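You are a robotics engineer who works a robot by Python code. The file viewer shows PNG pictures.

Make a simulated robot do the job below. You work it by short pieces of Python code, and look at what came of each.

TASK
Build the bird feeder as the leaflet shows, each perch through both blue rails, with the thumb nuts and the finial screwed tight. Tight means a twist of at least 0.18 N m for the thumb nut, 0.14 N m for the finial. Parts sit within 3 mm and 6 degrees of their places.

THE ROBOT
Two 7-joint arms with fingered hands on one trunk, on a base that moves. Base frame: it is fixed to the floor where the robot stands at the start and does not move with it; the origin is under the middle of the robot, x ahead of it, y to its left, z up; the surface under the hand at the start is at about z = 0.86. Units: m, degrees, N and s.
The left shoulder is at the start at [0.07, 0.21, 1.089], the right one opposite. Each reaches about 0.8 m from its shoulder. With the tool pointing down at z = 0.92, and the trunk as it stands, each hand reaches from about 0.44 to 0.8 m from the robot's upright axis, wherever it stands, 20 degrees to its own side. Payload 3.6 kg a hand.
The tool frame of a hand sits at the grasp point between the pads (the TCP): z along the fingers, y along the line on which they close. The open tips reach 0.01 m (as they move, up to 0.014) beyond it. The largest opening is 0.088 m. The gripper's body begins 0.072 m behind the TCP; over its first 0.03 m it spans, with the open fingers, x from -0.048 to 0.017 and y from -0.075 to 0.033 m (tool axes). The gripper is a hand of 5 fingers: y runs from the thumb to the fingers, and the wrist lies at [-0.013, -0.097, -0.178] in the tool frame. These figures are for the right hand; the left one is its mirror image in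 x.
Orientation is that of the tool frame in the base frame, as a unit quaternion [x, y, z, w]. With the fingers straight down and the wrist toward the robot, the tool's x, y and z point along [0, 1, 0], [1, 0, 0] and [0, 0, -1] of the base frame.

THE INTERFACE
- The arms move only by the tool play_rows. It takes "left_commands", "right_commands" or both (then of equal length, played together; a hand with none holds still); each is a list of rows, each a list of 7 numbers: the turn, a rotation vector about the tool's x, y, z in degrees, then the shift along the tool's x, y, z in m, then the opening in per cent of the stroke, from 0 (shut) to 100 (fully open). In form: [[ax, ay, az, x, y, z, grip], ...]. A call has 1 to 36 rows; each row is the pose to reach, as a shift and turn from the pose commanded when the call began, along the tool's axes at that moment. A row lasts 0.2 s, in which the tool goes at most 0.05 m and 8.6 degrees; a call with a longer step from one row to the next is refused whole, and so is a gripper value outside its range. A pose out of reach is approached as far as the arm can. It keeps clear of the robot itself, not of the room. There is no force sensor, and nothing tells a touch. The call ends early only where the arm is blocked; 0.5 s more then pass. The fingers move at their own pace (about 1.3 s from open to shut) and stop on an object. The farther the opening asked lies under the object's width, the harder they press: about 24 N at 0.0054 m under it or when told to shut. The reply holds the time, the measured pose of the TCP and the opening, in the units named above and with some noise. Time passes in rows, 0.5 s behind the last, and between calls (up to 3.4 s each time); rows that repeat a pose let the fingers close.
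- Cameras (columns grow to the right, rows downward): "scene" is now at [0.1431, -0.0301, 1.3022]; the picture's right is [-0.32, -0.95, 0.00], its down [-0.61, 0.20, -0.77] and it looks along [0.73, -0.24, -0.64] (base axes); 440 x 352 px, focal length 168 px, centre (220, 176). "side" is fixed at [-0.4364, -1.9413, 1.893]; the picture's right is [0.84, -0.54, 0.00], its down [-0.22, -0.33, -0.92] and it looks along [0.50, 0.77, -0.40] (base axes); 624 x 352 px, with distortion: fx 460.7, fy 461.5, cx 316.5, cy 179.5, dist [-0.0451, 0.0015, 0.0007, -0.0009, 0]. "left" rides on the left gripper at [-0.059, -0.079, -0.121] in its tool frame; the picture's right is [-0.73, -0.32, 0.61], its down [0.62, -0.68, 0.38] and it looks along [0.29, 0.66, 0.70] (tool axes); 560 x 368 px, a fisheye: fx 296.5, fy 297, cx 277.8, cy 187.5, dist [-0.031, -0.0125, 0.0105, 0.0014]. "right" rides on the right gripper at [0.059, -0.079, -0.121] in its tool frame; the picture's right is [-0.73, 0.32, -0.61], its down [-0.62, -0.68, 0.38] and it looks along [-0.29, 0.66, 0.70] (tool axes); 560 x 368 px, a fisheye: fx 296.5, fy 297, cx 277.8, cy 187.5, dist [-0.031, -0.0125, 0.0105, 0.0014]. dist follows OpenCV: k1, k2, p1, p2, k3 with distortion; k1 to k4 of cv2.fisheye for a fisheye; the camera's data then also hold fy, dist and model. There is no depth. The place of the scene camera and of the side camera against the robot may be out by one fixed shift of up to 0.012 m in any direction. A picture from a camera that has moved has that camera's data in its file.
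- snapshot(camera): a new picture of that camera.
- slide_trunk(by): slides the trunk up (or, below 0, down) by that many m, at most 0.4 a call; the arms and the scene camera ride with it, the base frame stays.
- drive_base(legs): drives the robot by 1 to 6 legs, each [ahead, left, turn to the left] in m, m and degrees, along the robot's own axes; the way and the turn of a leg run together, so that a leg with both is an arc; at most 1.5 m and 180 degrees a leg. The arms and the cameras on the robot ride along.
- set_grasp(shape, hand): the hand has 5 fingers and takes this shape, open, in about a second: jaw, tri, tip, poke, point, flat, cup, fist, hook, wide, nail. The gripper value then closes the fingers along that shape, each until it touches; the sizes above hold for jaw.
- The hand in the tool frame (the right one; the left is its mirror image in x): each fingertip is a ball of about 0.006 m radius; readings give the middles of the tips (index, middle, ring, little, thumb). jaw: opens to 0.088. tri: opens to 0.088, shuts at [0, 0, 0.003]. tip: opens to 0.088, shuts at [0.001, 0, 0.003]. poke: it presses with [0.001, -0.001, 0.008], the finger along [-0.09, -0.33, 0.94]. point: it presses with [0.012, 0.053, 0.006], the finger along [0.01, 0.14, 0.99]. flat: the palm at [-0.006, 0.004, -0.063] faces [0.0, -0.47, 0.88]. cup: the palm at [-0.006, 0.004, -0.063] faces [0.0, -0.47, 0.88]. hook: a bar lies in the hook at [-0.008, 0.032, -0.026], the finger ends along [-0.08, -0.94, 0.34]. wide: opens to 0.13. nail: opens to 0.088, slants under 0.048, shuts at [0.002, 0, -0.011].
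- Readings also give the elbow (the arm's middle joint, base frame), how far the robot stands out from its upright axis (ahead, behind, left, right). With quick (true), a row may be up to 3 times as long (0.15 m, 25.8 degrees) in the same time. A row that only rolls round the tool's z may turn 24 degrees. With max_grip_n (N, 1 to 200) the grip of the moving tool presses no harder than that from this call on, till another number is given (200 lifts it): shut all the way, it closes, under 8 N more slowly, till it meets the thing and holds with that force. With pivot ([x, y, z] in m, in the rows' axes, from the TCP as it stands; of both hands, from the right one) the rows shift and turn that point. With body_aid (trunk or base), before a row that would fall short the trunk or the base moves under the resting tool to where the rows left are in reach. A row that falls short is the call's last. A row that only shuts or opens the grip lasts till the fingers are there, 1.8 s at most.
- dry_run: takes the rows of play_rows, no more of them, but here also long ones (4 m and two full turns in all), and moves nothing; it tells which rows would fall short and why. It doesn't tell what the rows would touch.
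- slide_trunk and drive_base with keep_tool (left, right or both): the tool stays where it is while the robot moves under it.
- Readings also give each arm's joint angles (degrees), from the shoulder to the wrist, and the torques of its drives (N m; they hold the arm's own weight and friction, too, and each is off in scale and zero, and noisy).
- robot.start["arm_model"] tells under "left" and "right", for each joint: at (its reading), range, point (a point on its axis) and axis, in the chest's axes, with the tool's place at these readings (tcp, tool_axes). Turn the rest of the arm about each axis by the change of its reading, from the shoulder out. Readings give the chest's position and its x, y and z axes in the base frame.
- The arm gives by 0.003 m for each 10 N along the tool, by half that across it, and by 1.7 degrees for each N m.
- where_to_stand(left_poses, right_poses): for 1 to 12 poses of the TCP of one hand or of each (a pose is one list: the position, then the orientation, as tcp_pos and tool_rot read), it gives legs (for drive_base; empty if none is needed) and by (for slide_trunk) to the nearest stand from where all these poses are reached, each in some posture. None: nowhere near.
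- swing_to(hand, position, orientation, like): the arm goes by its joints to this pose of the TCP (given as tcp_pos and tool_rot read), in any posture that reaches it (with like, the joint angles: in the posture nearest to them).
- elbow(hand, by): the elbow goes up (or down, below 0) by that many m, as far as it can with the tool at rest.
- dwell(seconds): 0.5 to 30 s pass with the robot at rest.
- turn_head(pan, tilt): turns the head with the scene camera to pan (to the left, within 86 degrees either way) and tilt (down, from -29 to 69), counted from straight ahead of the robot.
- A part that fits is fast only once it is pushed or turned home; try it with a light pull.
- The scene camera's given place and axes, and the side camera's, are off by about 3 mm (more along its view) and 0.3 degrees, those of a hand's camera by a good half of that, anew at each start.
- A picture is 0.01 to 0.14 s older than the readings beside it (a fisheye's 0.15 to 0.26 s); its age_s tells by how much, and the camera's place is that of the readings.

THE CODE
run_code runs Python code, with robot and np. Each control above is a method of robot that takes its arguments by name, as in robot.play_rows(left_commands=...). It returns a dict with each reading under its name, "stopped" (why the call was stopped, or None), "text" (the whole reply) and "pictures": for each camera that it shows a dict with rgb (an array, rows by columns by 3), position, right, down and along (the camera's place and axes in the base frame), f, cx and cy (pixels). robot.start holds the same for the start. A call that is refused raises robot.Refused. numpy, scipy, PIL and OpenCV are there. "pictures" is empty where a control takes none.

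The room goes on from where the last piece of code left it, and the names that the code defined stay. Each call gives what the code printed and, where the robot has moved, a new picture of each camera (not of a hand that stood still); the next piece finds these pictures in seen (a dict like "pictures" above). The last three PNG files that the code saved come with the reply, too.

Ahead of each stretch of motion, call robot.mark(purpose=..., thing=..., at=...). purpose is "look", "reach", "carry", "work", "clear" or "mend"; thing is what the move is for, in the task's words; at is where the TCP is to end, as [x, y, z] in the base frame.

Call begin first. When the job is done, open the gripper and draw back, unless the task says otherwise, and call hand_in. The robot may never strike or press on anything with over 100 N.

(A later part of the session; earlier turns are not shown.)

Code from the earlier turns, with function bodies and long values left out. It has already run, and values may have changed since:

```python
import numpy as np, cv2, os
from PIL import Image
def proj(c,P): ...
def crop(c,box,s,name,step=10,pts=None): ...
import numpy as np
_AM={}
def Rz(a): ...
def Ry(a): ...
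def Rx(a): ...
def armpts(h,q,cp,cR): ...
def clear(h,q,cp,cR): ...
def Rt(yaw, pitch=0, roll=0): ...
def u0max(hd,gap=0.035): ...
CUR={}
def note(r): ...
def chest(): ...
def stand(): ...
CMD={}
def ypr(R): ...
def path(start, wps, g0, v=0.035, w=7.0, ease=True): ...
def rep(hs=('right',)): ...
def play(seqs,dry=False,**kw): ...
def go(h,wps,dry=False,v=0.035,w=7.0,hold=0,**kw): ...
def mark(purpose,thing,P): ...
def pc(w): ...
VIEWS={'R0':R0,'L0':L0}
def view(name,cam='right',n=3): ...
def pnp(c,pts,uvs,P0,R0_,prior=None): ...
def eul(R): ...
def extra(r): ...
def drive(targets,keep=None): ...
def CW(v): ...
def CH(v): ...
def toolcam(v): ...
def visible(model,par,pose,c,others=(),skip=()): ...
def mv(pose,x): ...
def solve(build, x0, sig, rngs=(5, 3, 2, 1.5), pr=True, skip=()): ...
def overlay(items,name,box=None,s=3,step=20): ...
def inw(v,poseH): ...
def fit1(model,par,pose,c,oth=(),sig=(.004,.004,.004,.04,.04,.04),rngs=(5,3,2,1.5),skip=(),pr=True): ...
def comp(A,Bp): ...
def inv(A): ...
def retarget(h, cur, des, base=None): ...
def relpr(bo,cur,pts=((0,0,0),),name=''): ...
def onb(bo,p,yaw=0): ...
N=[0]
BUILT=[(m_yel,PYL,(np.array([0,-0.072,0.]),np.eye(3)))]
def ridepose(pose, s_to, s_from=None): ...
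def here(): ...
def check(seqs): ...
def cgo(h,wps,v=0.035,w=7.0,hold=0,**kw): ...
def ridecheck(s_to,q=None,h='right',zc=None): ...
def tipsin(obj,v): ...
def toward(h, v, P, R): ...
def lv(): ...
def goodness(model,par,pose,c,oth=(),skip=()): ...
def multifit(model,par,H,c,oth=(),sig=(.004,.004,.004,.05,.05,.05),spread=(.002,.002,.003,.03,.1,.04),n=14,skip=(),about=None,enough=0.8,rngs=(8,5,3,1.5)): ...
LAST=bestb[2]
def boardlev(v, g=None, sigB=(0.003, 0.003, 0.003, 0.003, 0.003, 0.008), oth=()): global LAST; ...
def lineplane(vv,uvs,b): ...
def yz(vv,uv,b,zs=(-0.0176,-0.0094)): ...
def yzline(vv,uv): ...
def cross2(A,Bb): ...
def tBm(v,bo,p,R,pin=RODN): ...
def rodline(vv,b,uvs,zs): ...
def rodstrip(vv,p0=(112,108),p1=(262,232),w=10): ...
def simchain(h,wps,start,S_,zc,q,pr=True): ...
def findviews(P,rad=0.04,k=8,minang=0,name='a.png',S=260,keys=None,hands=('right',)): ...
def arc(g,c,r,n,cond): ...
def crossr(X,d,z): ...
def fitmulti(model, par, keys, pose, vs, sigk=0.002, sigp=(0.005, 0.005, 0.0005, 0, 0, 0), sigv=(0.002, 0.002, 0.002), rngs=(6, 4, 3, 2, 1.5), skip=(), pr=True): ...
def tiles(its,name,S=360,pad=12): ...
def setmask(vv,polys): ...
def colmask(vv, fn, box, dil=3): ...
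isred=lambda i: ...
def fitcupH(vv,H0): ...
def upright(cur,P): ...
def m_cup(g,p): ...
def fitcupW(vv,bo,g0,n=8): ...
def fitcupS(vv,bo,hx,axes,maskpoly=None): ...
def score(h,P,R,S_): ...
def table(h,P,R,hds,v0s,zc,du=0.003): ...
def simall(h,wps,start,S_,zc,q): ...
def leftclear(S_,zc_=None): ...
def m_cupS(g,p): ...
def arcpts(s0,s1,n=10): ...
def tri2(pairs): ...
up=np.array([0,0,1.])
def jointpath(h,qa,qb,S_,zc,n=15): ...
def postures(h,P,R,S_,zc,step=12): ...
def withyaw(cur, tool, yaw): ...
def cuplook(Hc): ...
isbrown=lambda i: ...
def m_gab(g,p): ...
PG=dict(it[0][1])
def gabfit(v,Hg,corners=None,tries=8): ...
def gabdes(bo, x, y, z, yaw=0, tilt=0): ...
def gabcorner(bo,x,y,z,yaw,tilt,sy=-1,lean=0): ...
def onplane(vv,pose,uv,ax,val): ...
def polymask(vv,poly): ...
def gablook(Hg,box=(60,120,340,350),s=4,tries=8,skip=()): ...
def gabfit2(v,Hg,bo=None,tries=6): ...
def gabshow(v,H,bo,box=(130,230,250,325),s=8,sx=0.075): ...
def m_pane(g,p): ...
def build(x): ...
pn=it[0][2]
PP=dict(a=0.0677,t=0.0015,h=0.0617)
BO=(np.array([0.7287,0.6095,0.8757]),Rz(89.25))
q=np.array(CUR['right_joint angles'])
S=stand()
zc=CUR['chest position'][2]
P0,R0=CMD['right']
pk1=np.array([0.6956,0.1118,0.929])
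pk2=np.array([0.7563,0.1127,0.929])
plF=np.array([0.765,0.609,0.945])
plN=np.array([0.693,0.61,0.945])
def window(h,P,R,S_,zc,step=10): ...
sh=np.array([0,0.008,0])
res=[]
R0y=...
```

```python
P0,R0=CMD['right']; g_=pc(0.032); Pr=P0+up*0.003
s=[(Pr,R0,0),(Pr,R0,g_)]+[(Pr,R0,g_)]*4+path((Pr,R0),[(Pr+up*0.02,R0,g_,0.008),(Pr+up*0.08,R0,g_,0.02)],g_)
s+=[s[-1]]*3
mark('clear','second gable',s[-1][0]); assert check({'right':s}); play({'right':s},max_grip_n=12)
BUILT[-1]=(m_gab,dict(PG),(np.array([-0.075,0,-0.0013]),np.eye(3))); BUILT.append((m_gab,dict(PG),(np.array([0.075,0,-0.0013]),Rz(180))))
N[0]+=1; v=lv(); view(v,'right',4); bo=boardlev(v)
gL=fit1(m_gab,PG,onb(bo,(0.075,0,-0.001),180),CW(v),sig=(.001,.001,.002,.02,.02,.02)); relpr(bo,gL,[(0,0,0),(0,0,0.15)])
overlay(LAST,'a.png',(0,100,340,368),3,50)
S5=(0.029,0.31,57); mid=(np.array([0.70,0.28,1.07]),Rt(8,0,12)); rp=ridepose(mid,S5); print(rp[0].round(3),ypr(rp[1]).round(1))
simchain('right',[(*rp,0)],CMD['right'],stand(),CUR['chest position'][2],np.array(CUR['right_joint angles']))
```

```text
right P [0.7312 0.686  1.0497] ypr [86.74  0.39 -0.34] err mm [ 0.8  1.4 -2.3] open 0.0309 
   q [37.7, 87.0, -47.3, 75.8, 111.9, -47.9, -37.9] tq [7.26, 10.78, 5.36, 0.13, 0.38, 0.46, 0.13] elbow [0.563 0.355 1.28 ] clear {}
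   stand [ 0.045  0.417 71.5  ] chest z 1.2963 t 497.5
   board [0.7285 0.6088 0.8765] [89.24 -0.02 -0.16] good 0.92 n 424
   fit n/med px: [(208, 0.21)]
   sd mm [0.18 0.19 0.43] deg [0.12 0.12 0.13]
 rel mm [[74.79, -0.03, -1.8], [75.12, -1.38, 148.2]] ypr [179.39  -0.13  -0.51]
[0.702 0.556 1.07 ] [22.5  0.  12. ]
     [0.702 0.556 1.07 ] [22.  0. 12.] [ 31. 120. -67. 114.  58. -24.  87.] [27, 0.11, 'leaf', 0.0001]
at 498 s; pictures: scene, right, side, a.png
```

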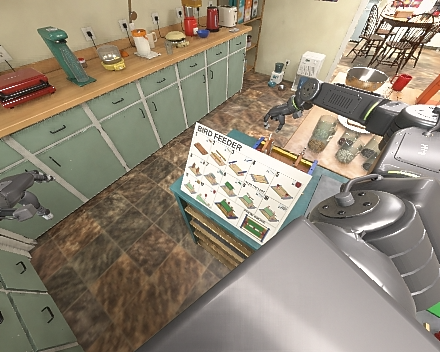

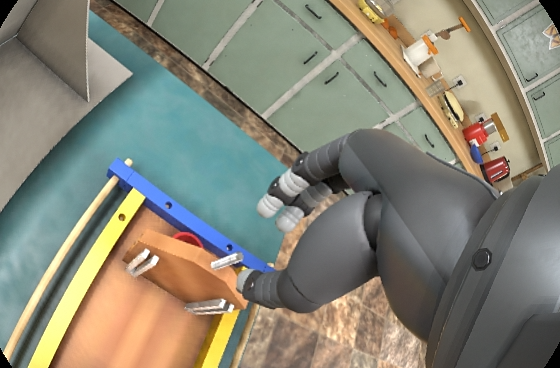

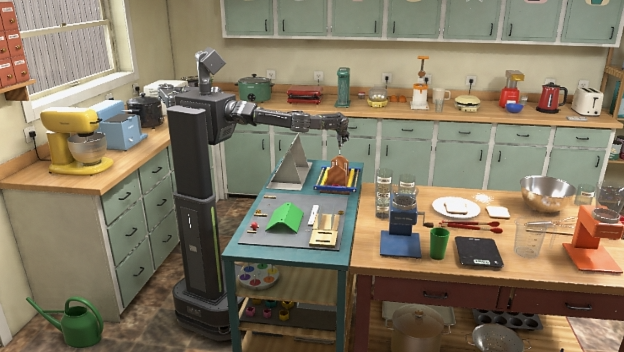

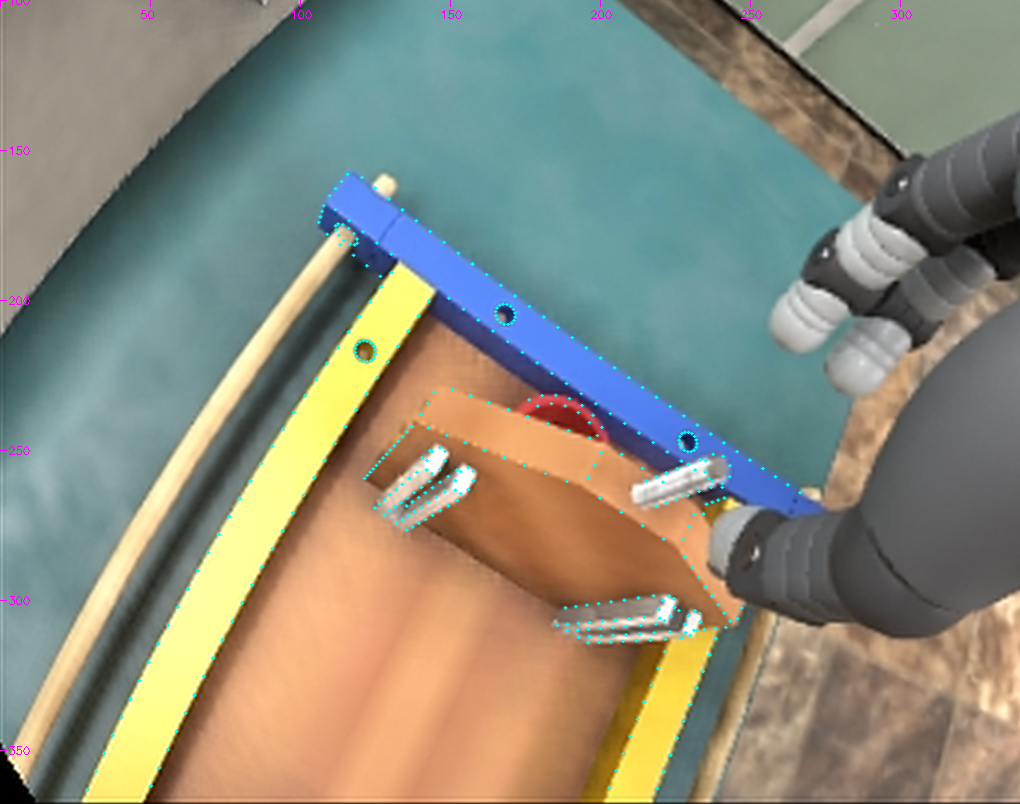

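```python
mark('reach','pane',pk1)
cgo('right',[(rp[0],rp[1],pc(0.026))],v=0.03,w=6,hold=3,max_grip_n=12)
N[0]+=1; v=lv(); view(v,'right',3); bo=boardlev(v); overlay(LAST,'a.png',(0,0,420,368),2,50)
print(ridecheck(S5),[round(u0max(s_[2])-s_[0],3) for s_ in arcpts(stand(),S5,5)])
drive([S5])
q=np.array(CUR['right_joint angles']); S=stand(); zc=CUR['chest position'][2]; cp,cR=chest()
for q_ in postures('right',*CMD['right'],S,zc,12):
    if q_[2]<0 and q_[5]<0: print(q_.round(0),armpts('right',q_,cp,cR)[0][9].round(3))
```

```text
right P [0.7009 0.559  1.0696] ypr [22.47  0.08 11.94] err mm [-1.   2.9 -0.4] open 0.0236 
   q [34.3, 119.6, -68.5, 113.7, 59.1, -25.4, 83.6] tq [2.06, 10.09, 4.53, -1.83, -0.09, 0.29, 0.11] elbow [0.507 0.269 1.41 ] clear {'leaf': 0.11}
   stand [ 0.045  0.417 71.5  ] chest z 1.2948 t 500.8
   board [0.728  0.6099 0.8755] [89.24 -0.06 -0.14] good 0.91 n 696
{'leaf': 0.113, 'jars': 0.269, 'grinder': 0.305, 'panes': 0.215, 'table': 0.284, 'feeder': 0.189} [np.float64(0.001), np.float64(-0.001), np.float64(-0.001), np.float64(0.001), np.float64(0.003)]
left P [0.1742 0.8536 1.1319] ypr [41.61 14.95  0.12] err mm [0. 0. 0.] open 0.0878 
   q [91.1, 61.6, -94.1, 124.6, 43.7, -56.1, 63.3] tq [13.31, 0.13, 8.19, 0.11, -0.53, 0.29, 0.11] elbow [-0.233  0.771  1.297] clear {}
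right P [0.7005 0.2831 1.0694] ypr [ 7.93  0.05 11.71] err mm [0. 0. 0.] open 0.0236 
   q [34.2, 119.5, -68.5, 113.7, 59.2, -25.4, 83.5] tq [2.95, 10.24, 4.32, -1.75, -0.28, 0.28, 0.16] elbow [0.437 0.048 1.406] clear {}
   stand [ 0.027  0.315 56.6  ] chest z 1.2951 t 502.9
[ -5. 132. -54. 113.  -3. -10. 165.] [0.461 0.148 1.48 ]
[ -3. 131. -54. 113.   4. -10. 156.] [0.46  0.141 1.477]
[ -1. 130. -55. 113.  12. -10. 147.] [0.459 0.134 1.474]
[  1. 129. -55. 113.  20. -11. 138.] [0.458 0.127 1.471]
[  3. 128. -56. 113.  28. -11. 129.] [0.457 0.12  1.467]
[  6. 127. -56. 113.  35. -12. 120.] [0.455 0.111 1.461]
[  9. 126. -58. 113.  42. -14. 112.] [0.453 0.101 1.455]
[ 14. 124. -59. 113.  48. -16. 103.] [0.451 0.09  1.446]
[ 20. 122. -61. 113.  53. -19.  95.] [0.448 0.076 1.434]
[ 27. 120. -64. 113.  57. -23.  88.] [0.445 0.062 1.42 ]
[ 35. 119. -68. 113.  60. -27.  82.] [0.441 0.048 1.403]
[ 44. 117. -73. 113.  61. -31.  78.] [0.437 0.036 1.385]
[ 53. 116. -78. 113.  62. -34.  74.] [0.434 0.027 1.366]
[ 62. 116. -84. 113.  62. -38.  70.] [0.43  0.019 1.347]
[ 72. 115. -89. 113.  62. -42.  67.] [0.427 0.013 1.328]
[ 81. 115. -95. 113.  61. -46.  64.] [0.424 0.008 1.309]
[  91.  116. -101.  113.   60.  -50.   61.] [0.42  0.006 1.289]
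[ 100.  117. -106.  113.   59.  -53.   59.] [0.417 0.005 1.267]
[ 109.  119. -111.  113.   58.  -58.   56.] [0.414 0.006 1.245]
[ 119.  120. -116.  113.   57.  -62.   52.] [0.41 0.01 1.22]
[ 128.  123. -120.  113.   55.  -67.   49.] [0.407 0.017 1.194]
[ 137.  126. -123.  113.   52.  -72.   45.] [0.404 0.028 1.167]
[ 145.  130. -125.  113.   50.  -77.   41.] [0.402 0.044 1.14 ]
at 503 s; pictures: scene, right, left, side, a.png
```

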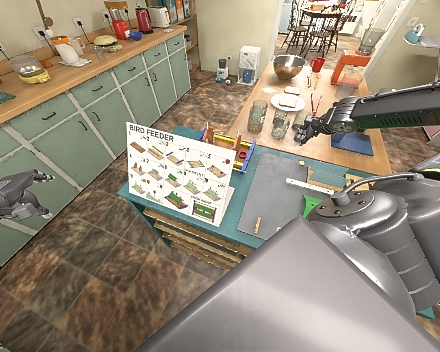

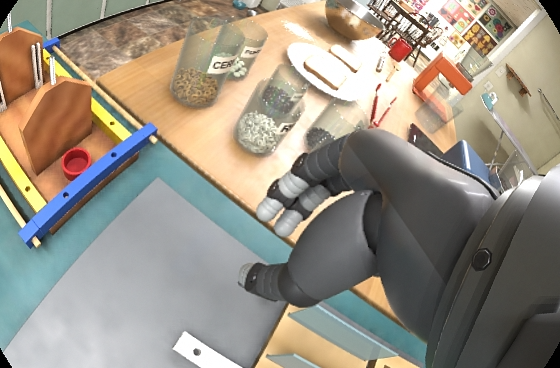

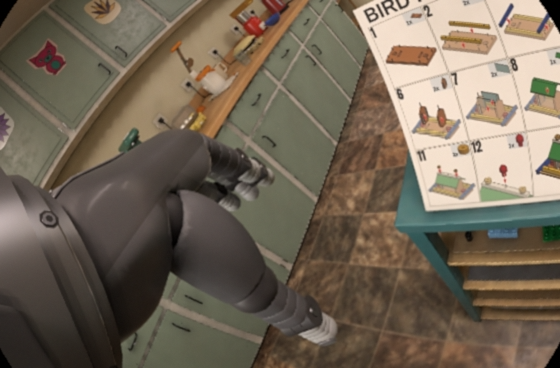

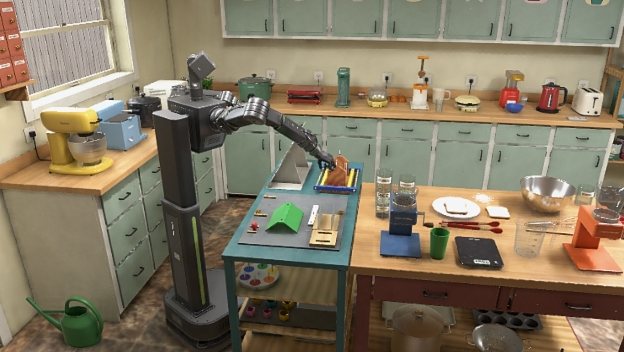

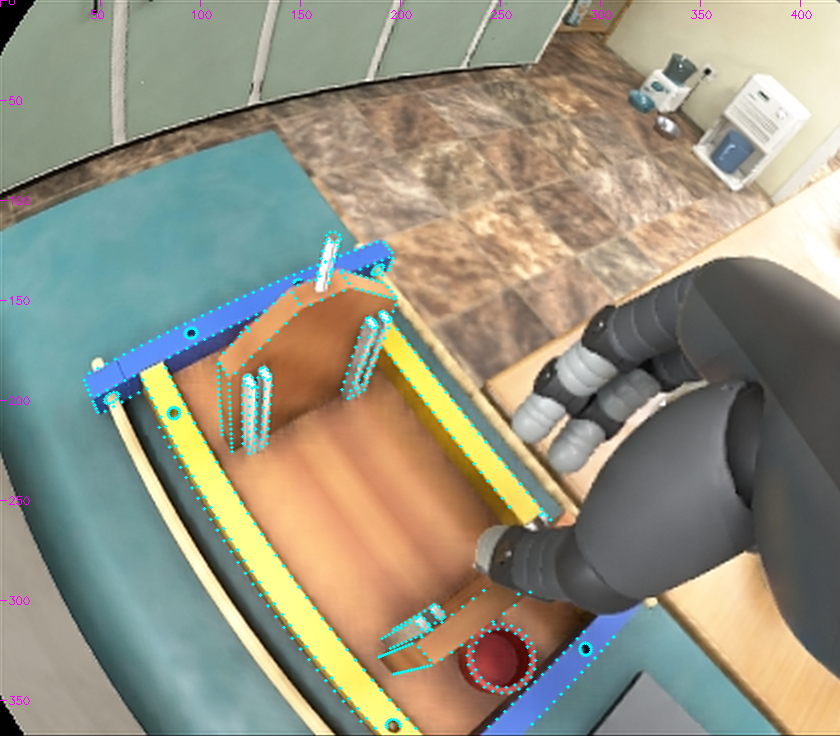

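```python
r=note(robot.elbow(hand='right',by=-0.105)); extra(r); rep()
im=np.asarray(VIEWS['v136']['rgb']).copy(); c=CH('v136')
for rl,dx,col in ((0,0,(0,255,0)),(12,0.008,(255,0,255)),(12,-0.008,(0,255,255))):
    R=Rt(0,0,rl); X=np.array([[0,sx*0.068-dx,z] for sx,z in ((-1,0.011),(-1,-0.062),(1,-0.062),(1,0.011))]); P_=np.concatenate([X[i]+(X[(i+1)%4]-X[i])*np.linspace(0,1,10)[:,None] for i in range(4)])
    cv2.polylines(im,[(proj(c,P_@R)*8).astype(np.int32)],True,col,1,cv2.LINE_AA,3)
Image.fromarray(im).resize((1120,736),Image.BICUBIC).save('a.png')
```

```text
right P [0.7015 0.2823 1.0687] ypr [ 7.92  0.1  11.81] err mm [ 1.  -0.8 -0.7] open 0.0236 
   q [84.7, 116.4, -96.8, 113.7, 61.4, -47.0, 62.8] tq [1.2, 0.89, 5.65, -0.19, -0.13, 0.29, 0.08] elbow [0.418 0.006 1.3  ] clear {}
   stand [ 0.027  0.315 56.6  ] chest z 1.2934 t 504.4
at 504 s; pictures: scene, side, a.png
```

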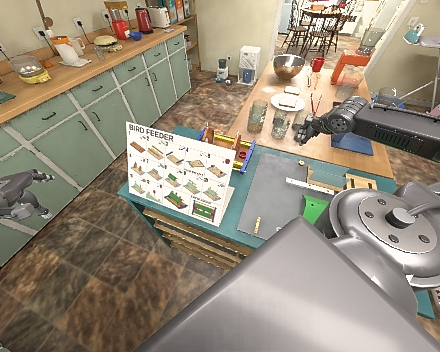

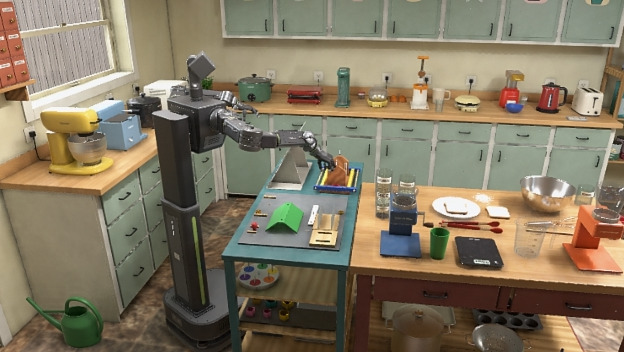

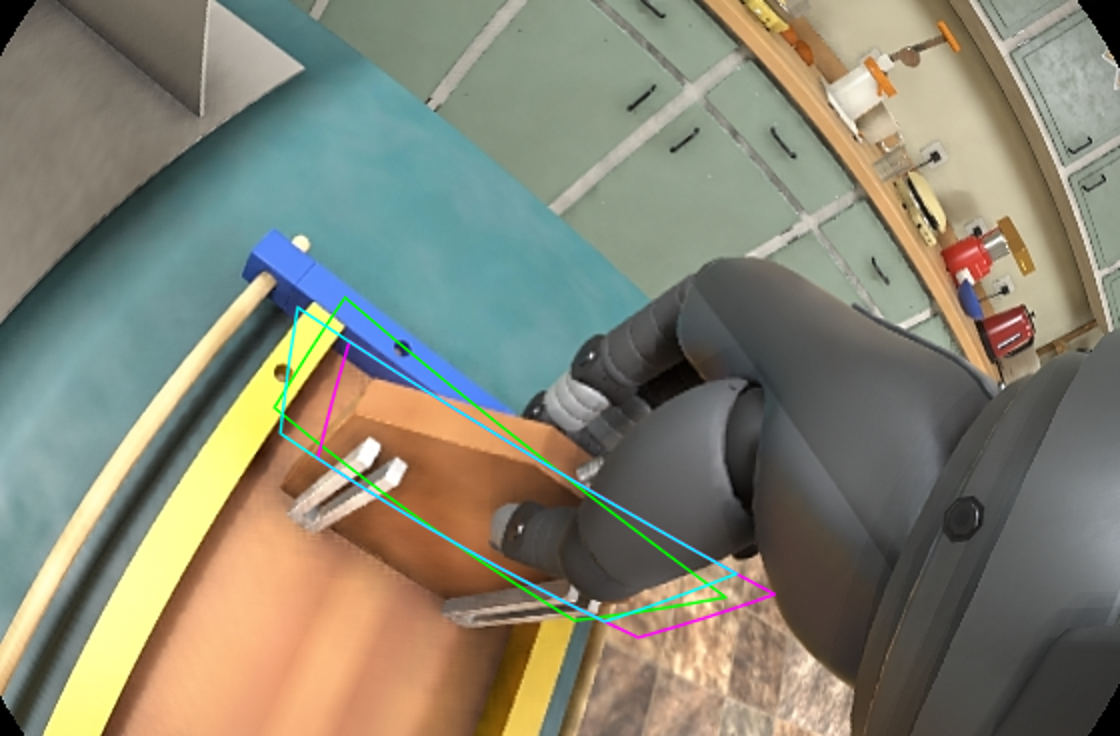

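```python
Rg=Rt(0.7,0,12); g_=pc(0.022)
wps=[(pk1+[0,0.03,0.07],Rg,g_),(pk1+sh+up*0.04,Rg,g_,0.015)]
simchain('right',wps+[(pk1+sh,Rg,0)],CMD['right'],stand(),CUR['chest position'][2],np.array(CUR['right_joint angles']))
cgo('right',wps,v=0.03,w=5,hold=4,max_grip_n=12)
N[0]+=1; v=lv(); view(v,'right',4)
pn2,gd=multifit(m_pane,PP,pn,CW(v),sig=(.003,.003,.003,.004,.01,.02),spread=(.002,.002,.001,0,0,.005),enough=0.85,n=8,rngs=(5,3,2,1.5),skip=('top2','end2')); print(pn2[0].round(4),eul(pn2[1]).round(2),gd)
overlay([(m_pane,PP,pn2,CW(v),[])],'a.png',(100,120,420,368),3,50)
```

```text
[0.696 0.142 0.999] [ 1.  0. 12.] [  82.  127. -111.  104.   64.  -27.   54.] [20, 0.143, 'panes', 0.0]
     [0.696 0.12  0.969] [ 1.  0. 12.] [  83.  126. -117.   99.   66.  -21.   51.] [20, 0.114, 'panes', 0.0]
     [0.696 0.12  0.929] [ 1.  0. 12.] [  90.  123. -127.   94.   59.  -17.   56.] [20, 0.077, 'panes', 0.0]
right P [0.6956 0.1195 0.9691] ypr [ 0.78 -0.08 12.17] err mm [ 0.  -0.3  0.1] open 0.0221 
   q [84.8, 126.3, -118.2, 98.3, 67.4, -20.9, 48.8] tq [-2.39, 1.1, 5.57, -0.28, -0.11, 0.46, 0.16] elbow [ 0.368 -0.023  1.297] clear {'panes': 0.115}
   stand [ 0.027  0.315 56.6  ] chest z 1.2967 t 507.5
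[0.6968 0.1138 0.9349] [90.56  0.04 -0.74] 0.9733333333333334
at 508 s; pictures: scene, right, side, a.png
```

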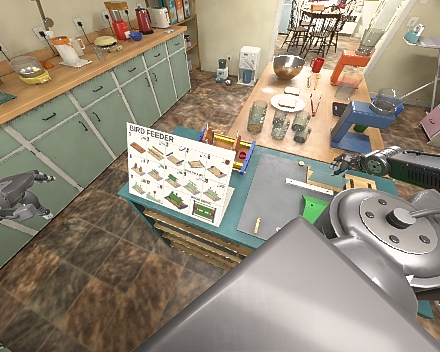

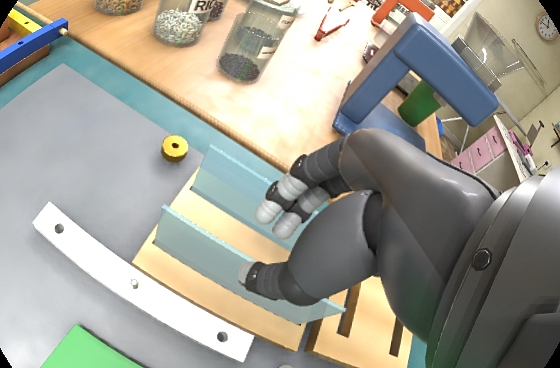

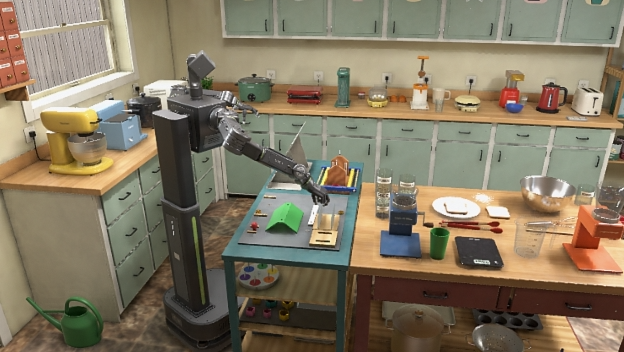

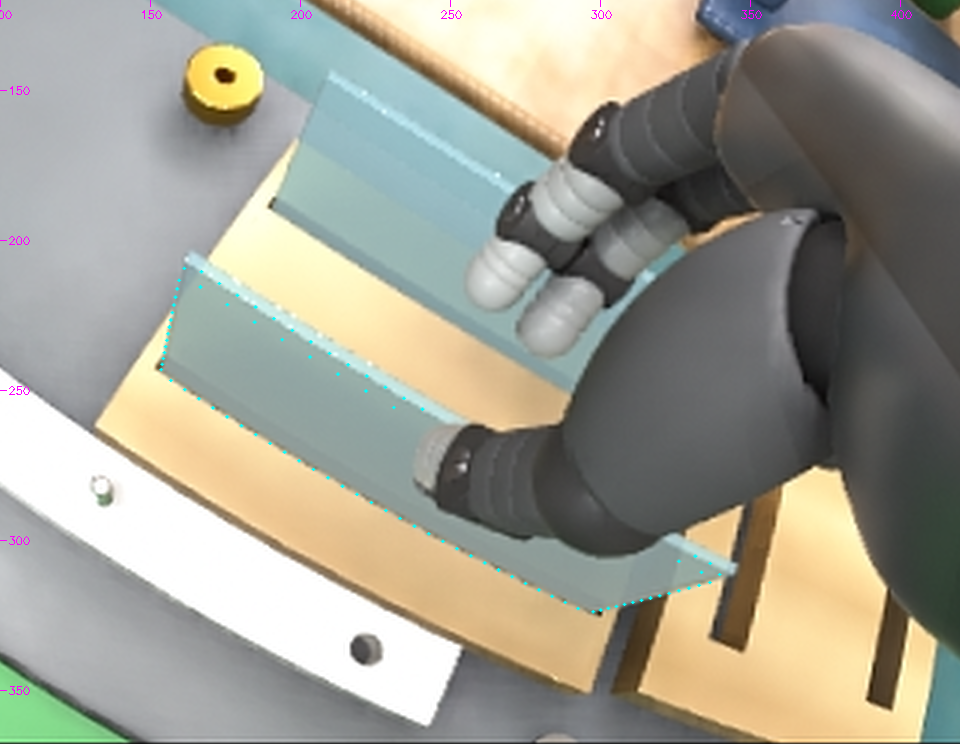

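```python
def fitpane(v,g0,cam=None,sig=(.003,.003,.003,.01,.02,.02),spread=(.001,.001,.002,0.005,0.005,.005),n=10,skip=('end2',),oth=(),enough=0.93):
    return multifit(m_pane,PP,g0,cam or CW(v),oth=oth,sig=sig,spread=spread,enough=enough,n=n,rngs=(3,2,1.5,1.5),skip=skip)
pn2,gd=fitpane(v,(np.array([0.696,0.1138,0.939]),pn[1])); print(pn2[0].round(4),eul(pn2[1]).round(2),gd)
Rg=Rt(eul(pn2[1])[0]-90,0,12); w=toward('right',v,pn2[0]+[0.001,0.008,-0.012],Rg)
cgo('right',[(w[0],w[1],g_,0.012)],hold=4,max_grip_n=12)
N[0]+=1; v=lv(); view(v,'right',4)
pn2,gd=fitpane(v,pn2); print(pn2[0].round(4),eul(pn2[1]).round(2),gd); rel,tp=tipsin(pn2,v); print((tp*1000).round(1))
overlay([(m_pane,PP,pn2,CW(v),[])],'a.png',(140,150,420,340),4,50)
```

```text
[0.6976 0.1138 0.9391] [90.53  0.05  1.29] 0.9411764705882353
right P [0.6976 0.1194 0.9287] ypr [ 0.33  0.24 11.87] err mm [ 0.4 -2.2  0.5] open 0.0221 
   q [93.2, 124.0, -128.4, 93.8, 58.2, -18.2, 55.1] tq [-2.16, -0.62, 5.32, -0.4, -0.06, 0.41, 0.11] elbow [ 0.375 -0.017  1.273] clear {'panes': 0.077}
   stand [ 0.027  0.315 56.6  ] chest z 1.2967 t 509.6
[0.6969 0.1143 0.9396] [90.61  0.04  1.31] 0.9375
tips in part frame [[15.2, -19.1, -13.4], [0.7, -18.4, -16.8], [7.7, 15.9, -16.2]] tcp [  7.2  -1.8 -12.6]
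[[ 15.2 -19.1 -13.4]
 [  0.7 -18.4 -16.8]
 [-23.    5.2  28.6]
 [-33.4   6.4  30.5]
 [  7.7  15.9 -16.2]]
at 510 s; pictures: scene, right, side, a.png
```

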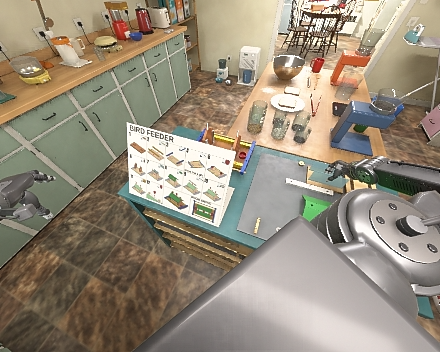

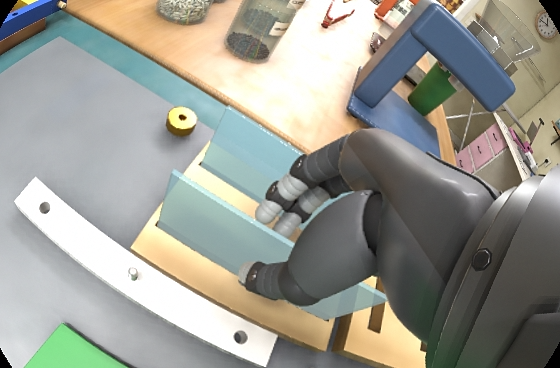

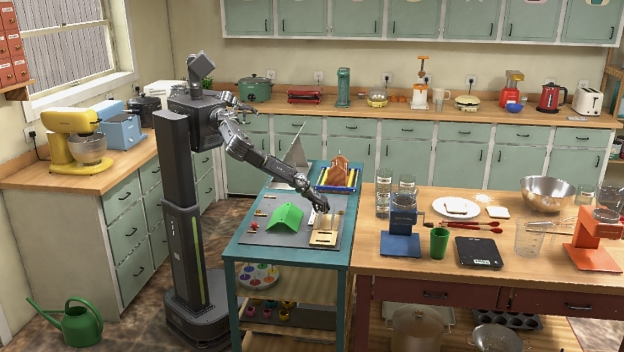

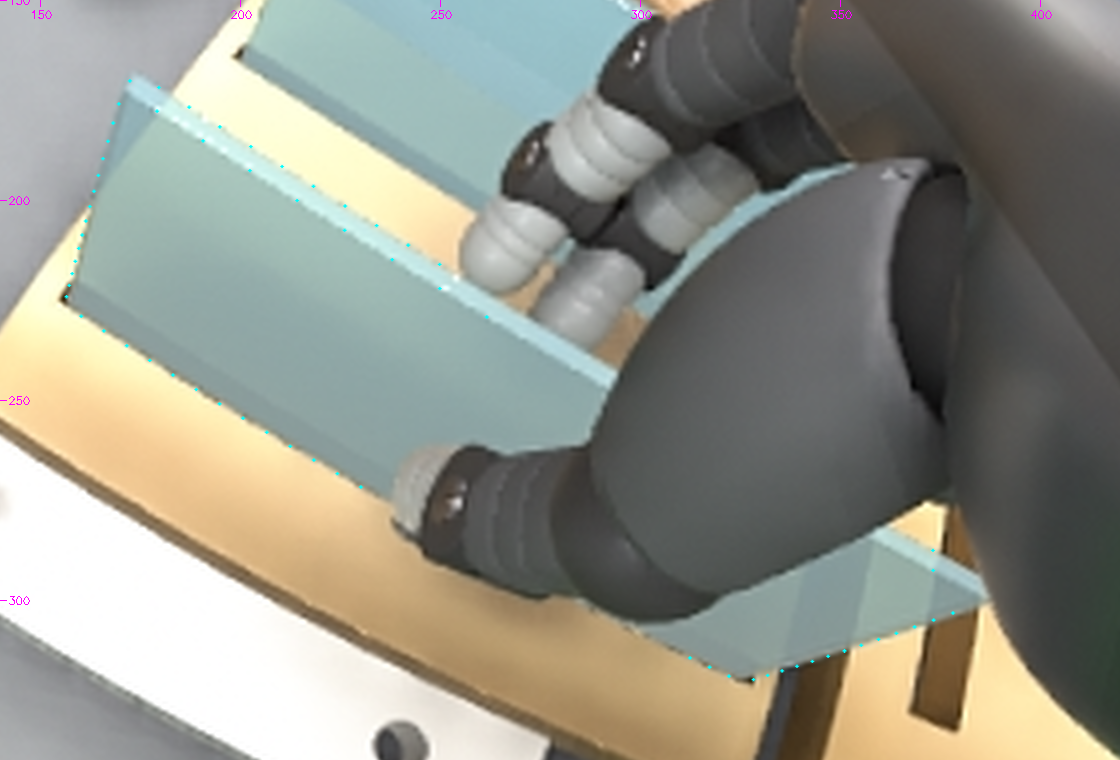

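```python
P0,R0=CMD['right']; P1=P0+[-0.001,0,0]
play({'right':[(P1,R0,0)]*6},max_grip_n=12)
H0=comp(inv(toolcam(v)),pn2)
mark('carry','pane',plF)
cgo('right',[(P1+up*0.016,R0,0,0.004),(P1+up*0.045,R0,0,0.012)],hold=4,max_grip_n=12)
N[0]+=1; v=lv(); view(v,'right',4)
crop(VIEWS[v],(140,150,420,340),4,'a.png',10); print(np.array(VIEWS[v]['tips']).round(4))
```

```text
right P [0.6969 0.1201 0.9278] ypr [ 0.33  0.24 11.87] err mm [ 0.7 -1.5 -0.4] open 0.0 
   q [93.3, 124.3, -128.4, 94.2, 57.7, -18.4, 55.3] tq [-2.03, -1.39, 5.02, -0.16, -0.11, 0.42, 0.14] elbow [ 0.377 -0.02   1.269] clear {'panes': 0.077}
   stand [ 0.027  0.315 56.6  ] chest z 1.2967 t 511.4
right P [0.6971 0.121  0.9705] ypr [ 0.33  0.24 11.87] err mm [ 1.  -0.6 -2.7] open 0.0 
   q [84.8, 126.4, -117.9, 99.0, 64.5, -21.4, 51.7] tq [-2.38, 0.8, 5.27, -0.5, -0.06, 0.51, 0.1] elbow [ 0.37  -0.022  1.297] clear {'panes': 0.117}
   stand [ 0.027  0.315 56.6  ] chest z 1.2967 t 514.1
[[ 0.0076  0.0071  0.0025]
 [-0.0085  0.0048  0.0042]
 [-0.0208 -0.0043 -0.0543]
 [-0.0309 -0.0046 -0.0592]
 [ 0.0001 -0.0041  0.0033]]
at 514 s; pictures: scene, right, side, a.png
```

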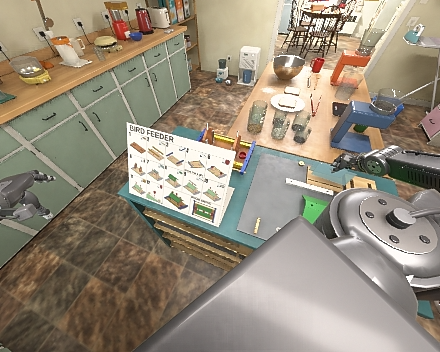

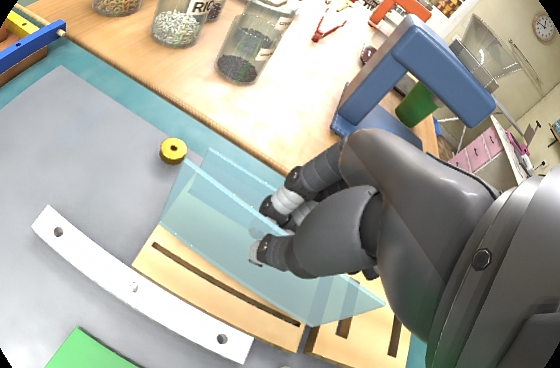

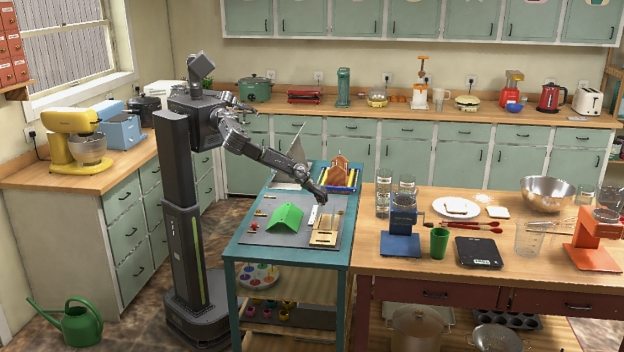

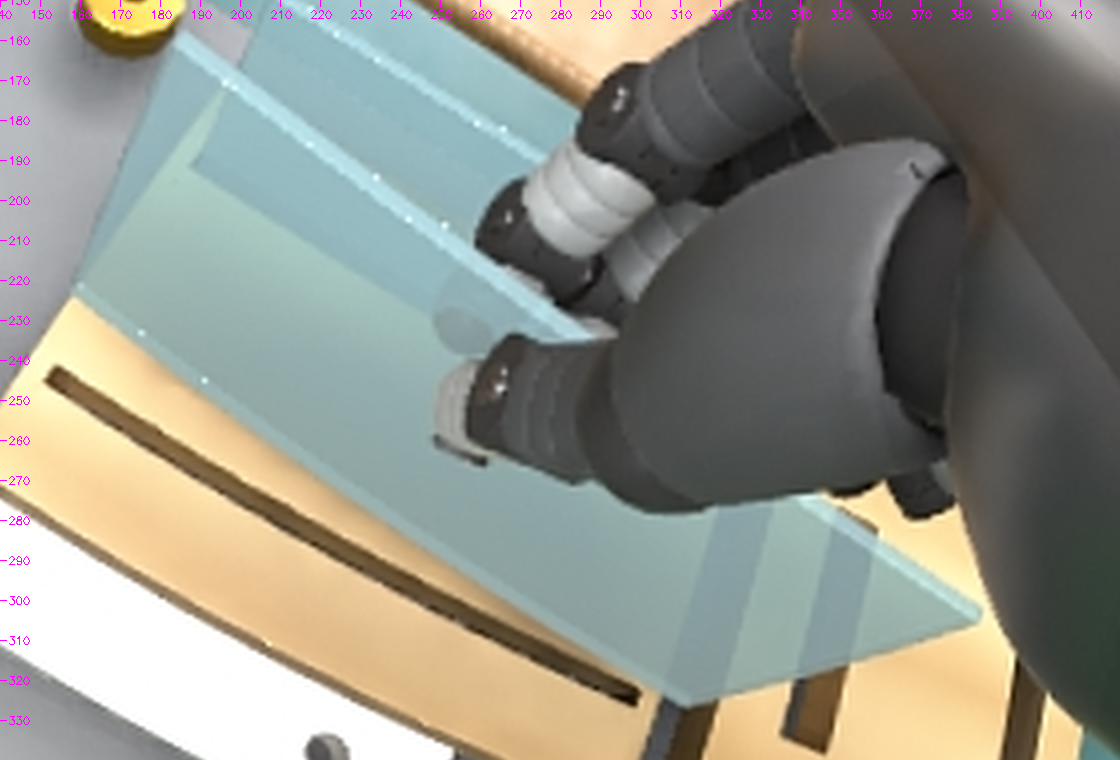

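```python
PM=[(246,262),(246,243),(256,236),(262,231),(276,226),(262,215),(256,208),(262,195),(300,150),(345,122),(560,120),(560,368),(420,368),(420,346),(398,326),(388,300),(378,283),(364,283),(358,276),(338,277),(312,281),(295,279),(280,273),(260,269)]
polymask(v,PM); PP['h']=0.072
def panecorners(v,H0,uvs):
    a,t,h=PP['a'],PP['t'],PP['h']; pts=[(a,-t,0),(a,t,-h),(-a,t,-h),(-a,0,0)]
    P_,R_,e=pnp(CH(v),pts,uvs,H0[0],H0[1],prior=np.array([.005,.005,.005,.2,.2,.2])); print(e.round(1).tolist()); return P_,R_
Hp=panecorners(v,H0,[(184,157.3),(158,222),(312.5,326.5),(385,303)])
keys=['h','a']
def build(x):
    par=dict(PP); par.update({k:PP[k]+x[6+i] for i,k in enumerate(keys)}); return [(m_pane,par,mv(Hp,x[:6]),CH(v),[])]
x,sd=solve(build,np.zeros(8),[.002,.002,.002,.04,.04,.04,.003,.0002],(2.5,2,1.5,1.5),skip=('end2',)); it=build(x); print({k:round(it[0][1][k]*1000,1) for k in keys},(sd*1000).round(1))
Hp=it[0][2]; cur=inw(v,Hp); print(cur[0].round(4),eul(cur[1]).round(2)); _=tipsin(cur,v)
overlay(it,'a.png',(140,150,420,340),4,50)
```

```text
[[0.1, -0.3], [-0.2, 0.3], [0.4, -0.3], [-0.3, 0.3]]
   fit n/med px: [(90, 0.16)]
{'h': np.float64(72.6), 'a': np.float64(67.7)} [0.3 0.3 0.5 6.4 5.  3.3 0.9 0.2]
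[0.6981 0.1116 0.9841] [86.72 -2.82  2.29]
tips in part frame [[16.5, -6.3, -14.8], [0.8, -5.3, -19.1], [8.5, 4.3, -17.2]] tcp [  8.1   0.3 -13.8]
at 514 s; pictures: a.png
```

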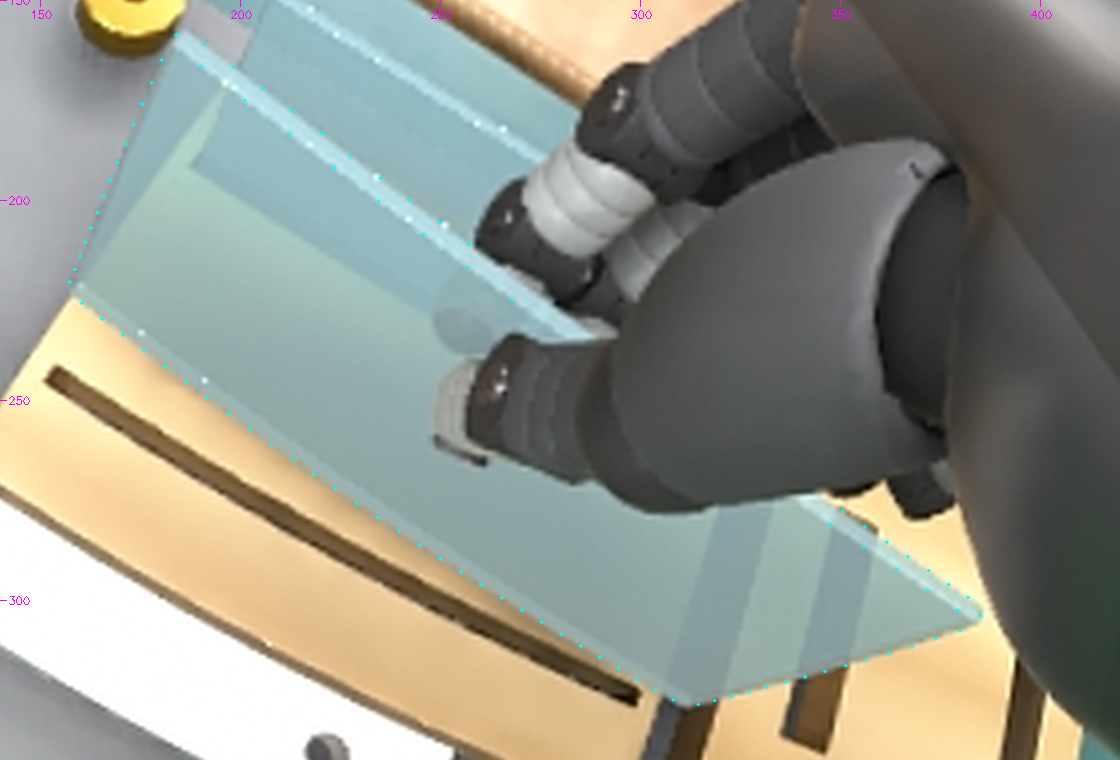

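```python
PP['h']=0.072
def panedes(bo,x,y,z,yaw=0,tilt=0,lean=0,at=0):
    # point 'at' (-1, 0, 1 along the pane) of the bottom edge placed at (x,y,z) of the board
    R=Rz(yaw)@Ry(tilt)@Rx(lean); return comp(bo,(np.array([x,y,z])-R@[at*PP['a'],0,-PP['h']],R))
PT=[(-PP['a'],0,-PP['h']),(PP['a'],0,-PP['h'])]
w=retarget('right',cur,panedes(BO,0,-0.036,0.112)); P0,R0=CMD['right']
wps=[(np.array([P0[0]+0.005,0.20,1.015]),R0,0),(np.array([0.745,0.33,1.055]),w[1],0),(np.array([w[0][0],0.44,w[0][2]+0.008]),w[1],0),(w[0]+[0,-0.003,0.003],w[1],0,0.02)]
simchain('right',wps+[(w[0]-up*0.1,w[1],0)],CMD['right'],stand(),CUR['chest position'][2],np.array(CUR['right_joint angles']))
cgo('right',wps,v=0.028,w=4,hold=5,max_grip_n=12)
def panelook(Hp,box=(100,120,420,368),s=3,corners=None,tries=12,oth=()):
    N[0]+=1; v=lv(); view(v,'right',4); polymask(v,PM)
    return panefit(v,Hp,box,s,corners,tries)
def panefit(v,Hp,box=(100,120,420,368),s=3,corners=None,tries=12):
    if corners is not None: Hp=panecorners(v,Hp,corners)
    H,gd=multifit(m_pane,PP,Hp,CH(v),sig=(.002,.002,.002,.03,.03,.03),spread=(.0004,.0004,.0005,.015,.015,.02),about=np.zeros(3),enough=0.9,n=tries,rngs=(4,3,2,1.5),skip=('end2',)); cur=inw(v,H)
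    print(v,'in hand',(H[0]*1000).round(1),'good %.2f'%gd)
    bo=boardlev(v); rel=relpr(bo,cur,PT)
    im=overlay(LAST,None,box,s,50)
    uv,nr,V=visible(m_pane,PP,H,CH(v))
    for q_ in uv[V]: cv2.circle(im,(int((q_[0]-box[0])*s*8),int((q_[1]-box[1])*s*8)),9,(255,0,0),-1,cv2.LINE_AA,3)
    Image.fromarray((255*(im/255.)**0.8).astype(np.uint8)).save('a.png')
    return v,H,cur,bo,rel
v,Hp,cur,bo,rel=panelook(Hp)
```

```text
[0.701 0.2   1.015] [ 0.  0. 12.] [  89.  123. -110.  109.   55.  -38.   65.] [21, 0.131, 'panes', 0.0001]
     [0.745 0.33  1.055] [3. 2. 9.] [  93.  102. -106.  105.   51.  -53.   75.] [28, 0.165, 'panes', 0.0]
     [0.763 0.44  1.056] [3. 2. 9.] [  93.   83. -107.   94.   51.  -57.   83.] [24, 0.154, 'leaf', 0.0]
     [0.763 0.615 1.051] [3. 2. 9.] [  90.   51. -105.   66.   57.  -58.   87.] [22, 0.119, 'leaf', 0.0]
     [0.763 0.618 0.948] [3. 2. 9.] [  78.   44. -107.   55.   54.  -47.   93.] [26, 0.061, 'leaf', 0.0]
right P [0.7629 0.615  1.0523] ypr [2.98 2.77 8.86] err mm [ 0.2 -0.5  1.1] open 0.0 
   q [88.3, 52.6, -101.8, 68.4, 54.2, -59.9, 87.3] tq [14.9, 0.34, 5.13, -0.59, -0.44, 0.17, 0.13] elbow [0.543 0.304 1.285] clear {'leaf': 0.118}
   stand [ 0.027  0.315 56.6  ] chest z 1.297 t 520.2
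v142 in hand [ -5.8   1.2 -14.2] good 0.99
   board [0.7308 0.6103 0.8745] [89.25 -0.09 -0.12] good 0.88 n 630
 rel mm [[-70.34, -38.38, 117.47], [64.89, -31.7, 115.94]] ypr [2.83 0.65 0.21]
at 520 s; pictures: scene, right, side, a.png
```

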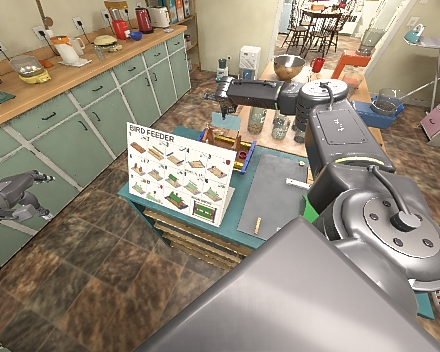

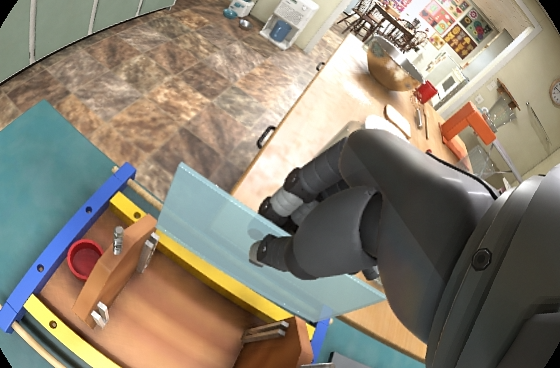

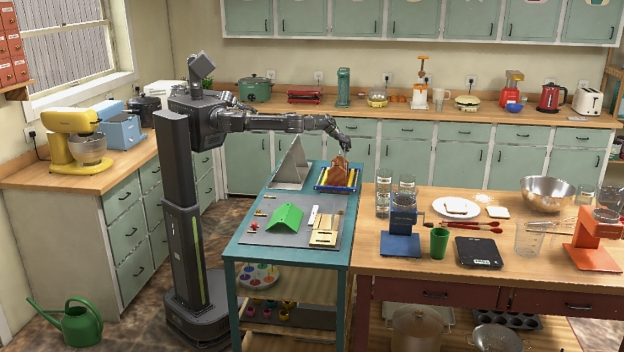

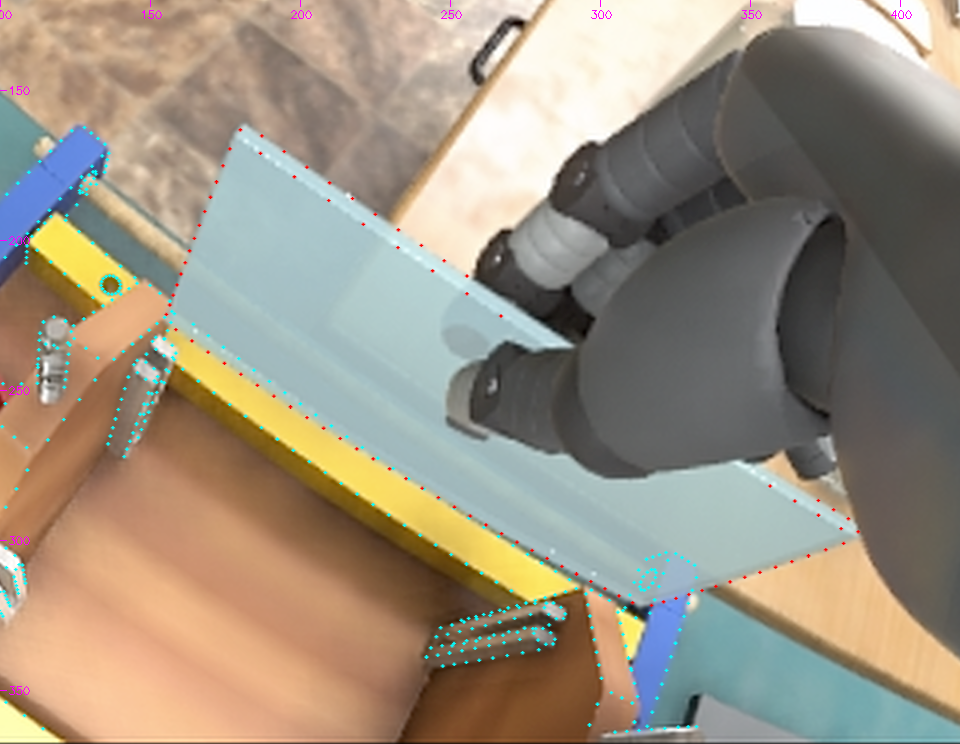

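```python
def panerel(v,cur,bo,side=-1):
    out=[]; oth=[(m,p,comp(bo,po)) for m,p,po in BUILT]
    for i,sx in ((6,-1),(7,1)):
        g0=comp(bo,BUILT[i][2]); gp=fit1(m_gab,BUILT[i][1],g0,CW(v),oth=[o for j,o in enumerate(oth) if j!=i],sig=(.0005,.0005,.0004,.003,.003,.008),rngs=(2,1.5,1.5),pr=False)
        X=cur[0]+cur[1]@[sx*PP['a'],0,-PP['h']]; L=(X-gp[0])@gp[1]
        out.append(np.array([L[0]-0.006,-sx*L[1]-side*0.0361,L[2]-PG['hg']]))
        print('   end',sx,'gap to face, off groove (+near), above rib top',(out[-1]*1000).round(2),'gable good %.2f'%goodness(m_gab,BUILT[i][1],gp,CW(v),[o for j,o in enumerate(oth) if j!=i]))
    return out
panerel(v,cur,bo)
w=retarget('right',cur,panedes(bo,0,-0.0361,0.101))
go('right',[(w[0]+up*0.006,w[1],0,0.005),(w[0],w[1],0,0.003)],w=1.5,hold=5,max_grip_n=12)
v,Hp,cur,bo,rel=panelook(Hp); e_=panerel(v,cur,bo)
```

```text
end -1 gap to face, off groove (+near), above rib top [-0.99 -2.55 38.03] gable good 0.85
   end 1 gap to face, off groove (+near), above rib top [ 3.69  4.51 36.43] gable good 0.89
right P [0.7649 0.6172 1.037 ] ypr [0.08 2.77 9.71] err mm [ 0.9 -0.4  1.4] open 0.0 
   q [86.3, 51.2, -101.7, 66.6, 52.7, -59.5, 91.1] tq [14.74, 0.26, 5.17, -0.44, -0.49, 0.2, 0.17] elbow [0.539 0.314 1.278] clear {'leaf': 0.107}
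   stand [ 0.027  0.315 56.6  ] chest z 1.297 t 522.1
v143 in hand [ -5.7   1.2 -14.2] good 0.97
   board [0.7284 0.6098 0.8757] [89.2  -0.14 -0.05] good 0.90 n 593
 rel mm [[-68.16, -36.42, 101.34], [67.24, -36.23, 101.5]] ypr [ 0.08 -0.07  0.21]
   end -1 gap to face, off groove (+near), above rib top [ 1.16 -0.48 21.81] gable good 0.90
   end 1 gap to face, off groove (+near), above rib top [ 1.29  0.13 21.96] gable good 0.88
at 522 s; pictures: scene, right, side, a.png
```

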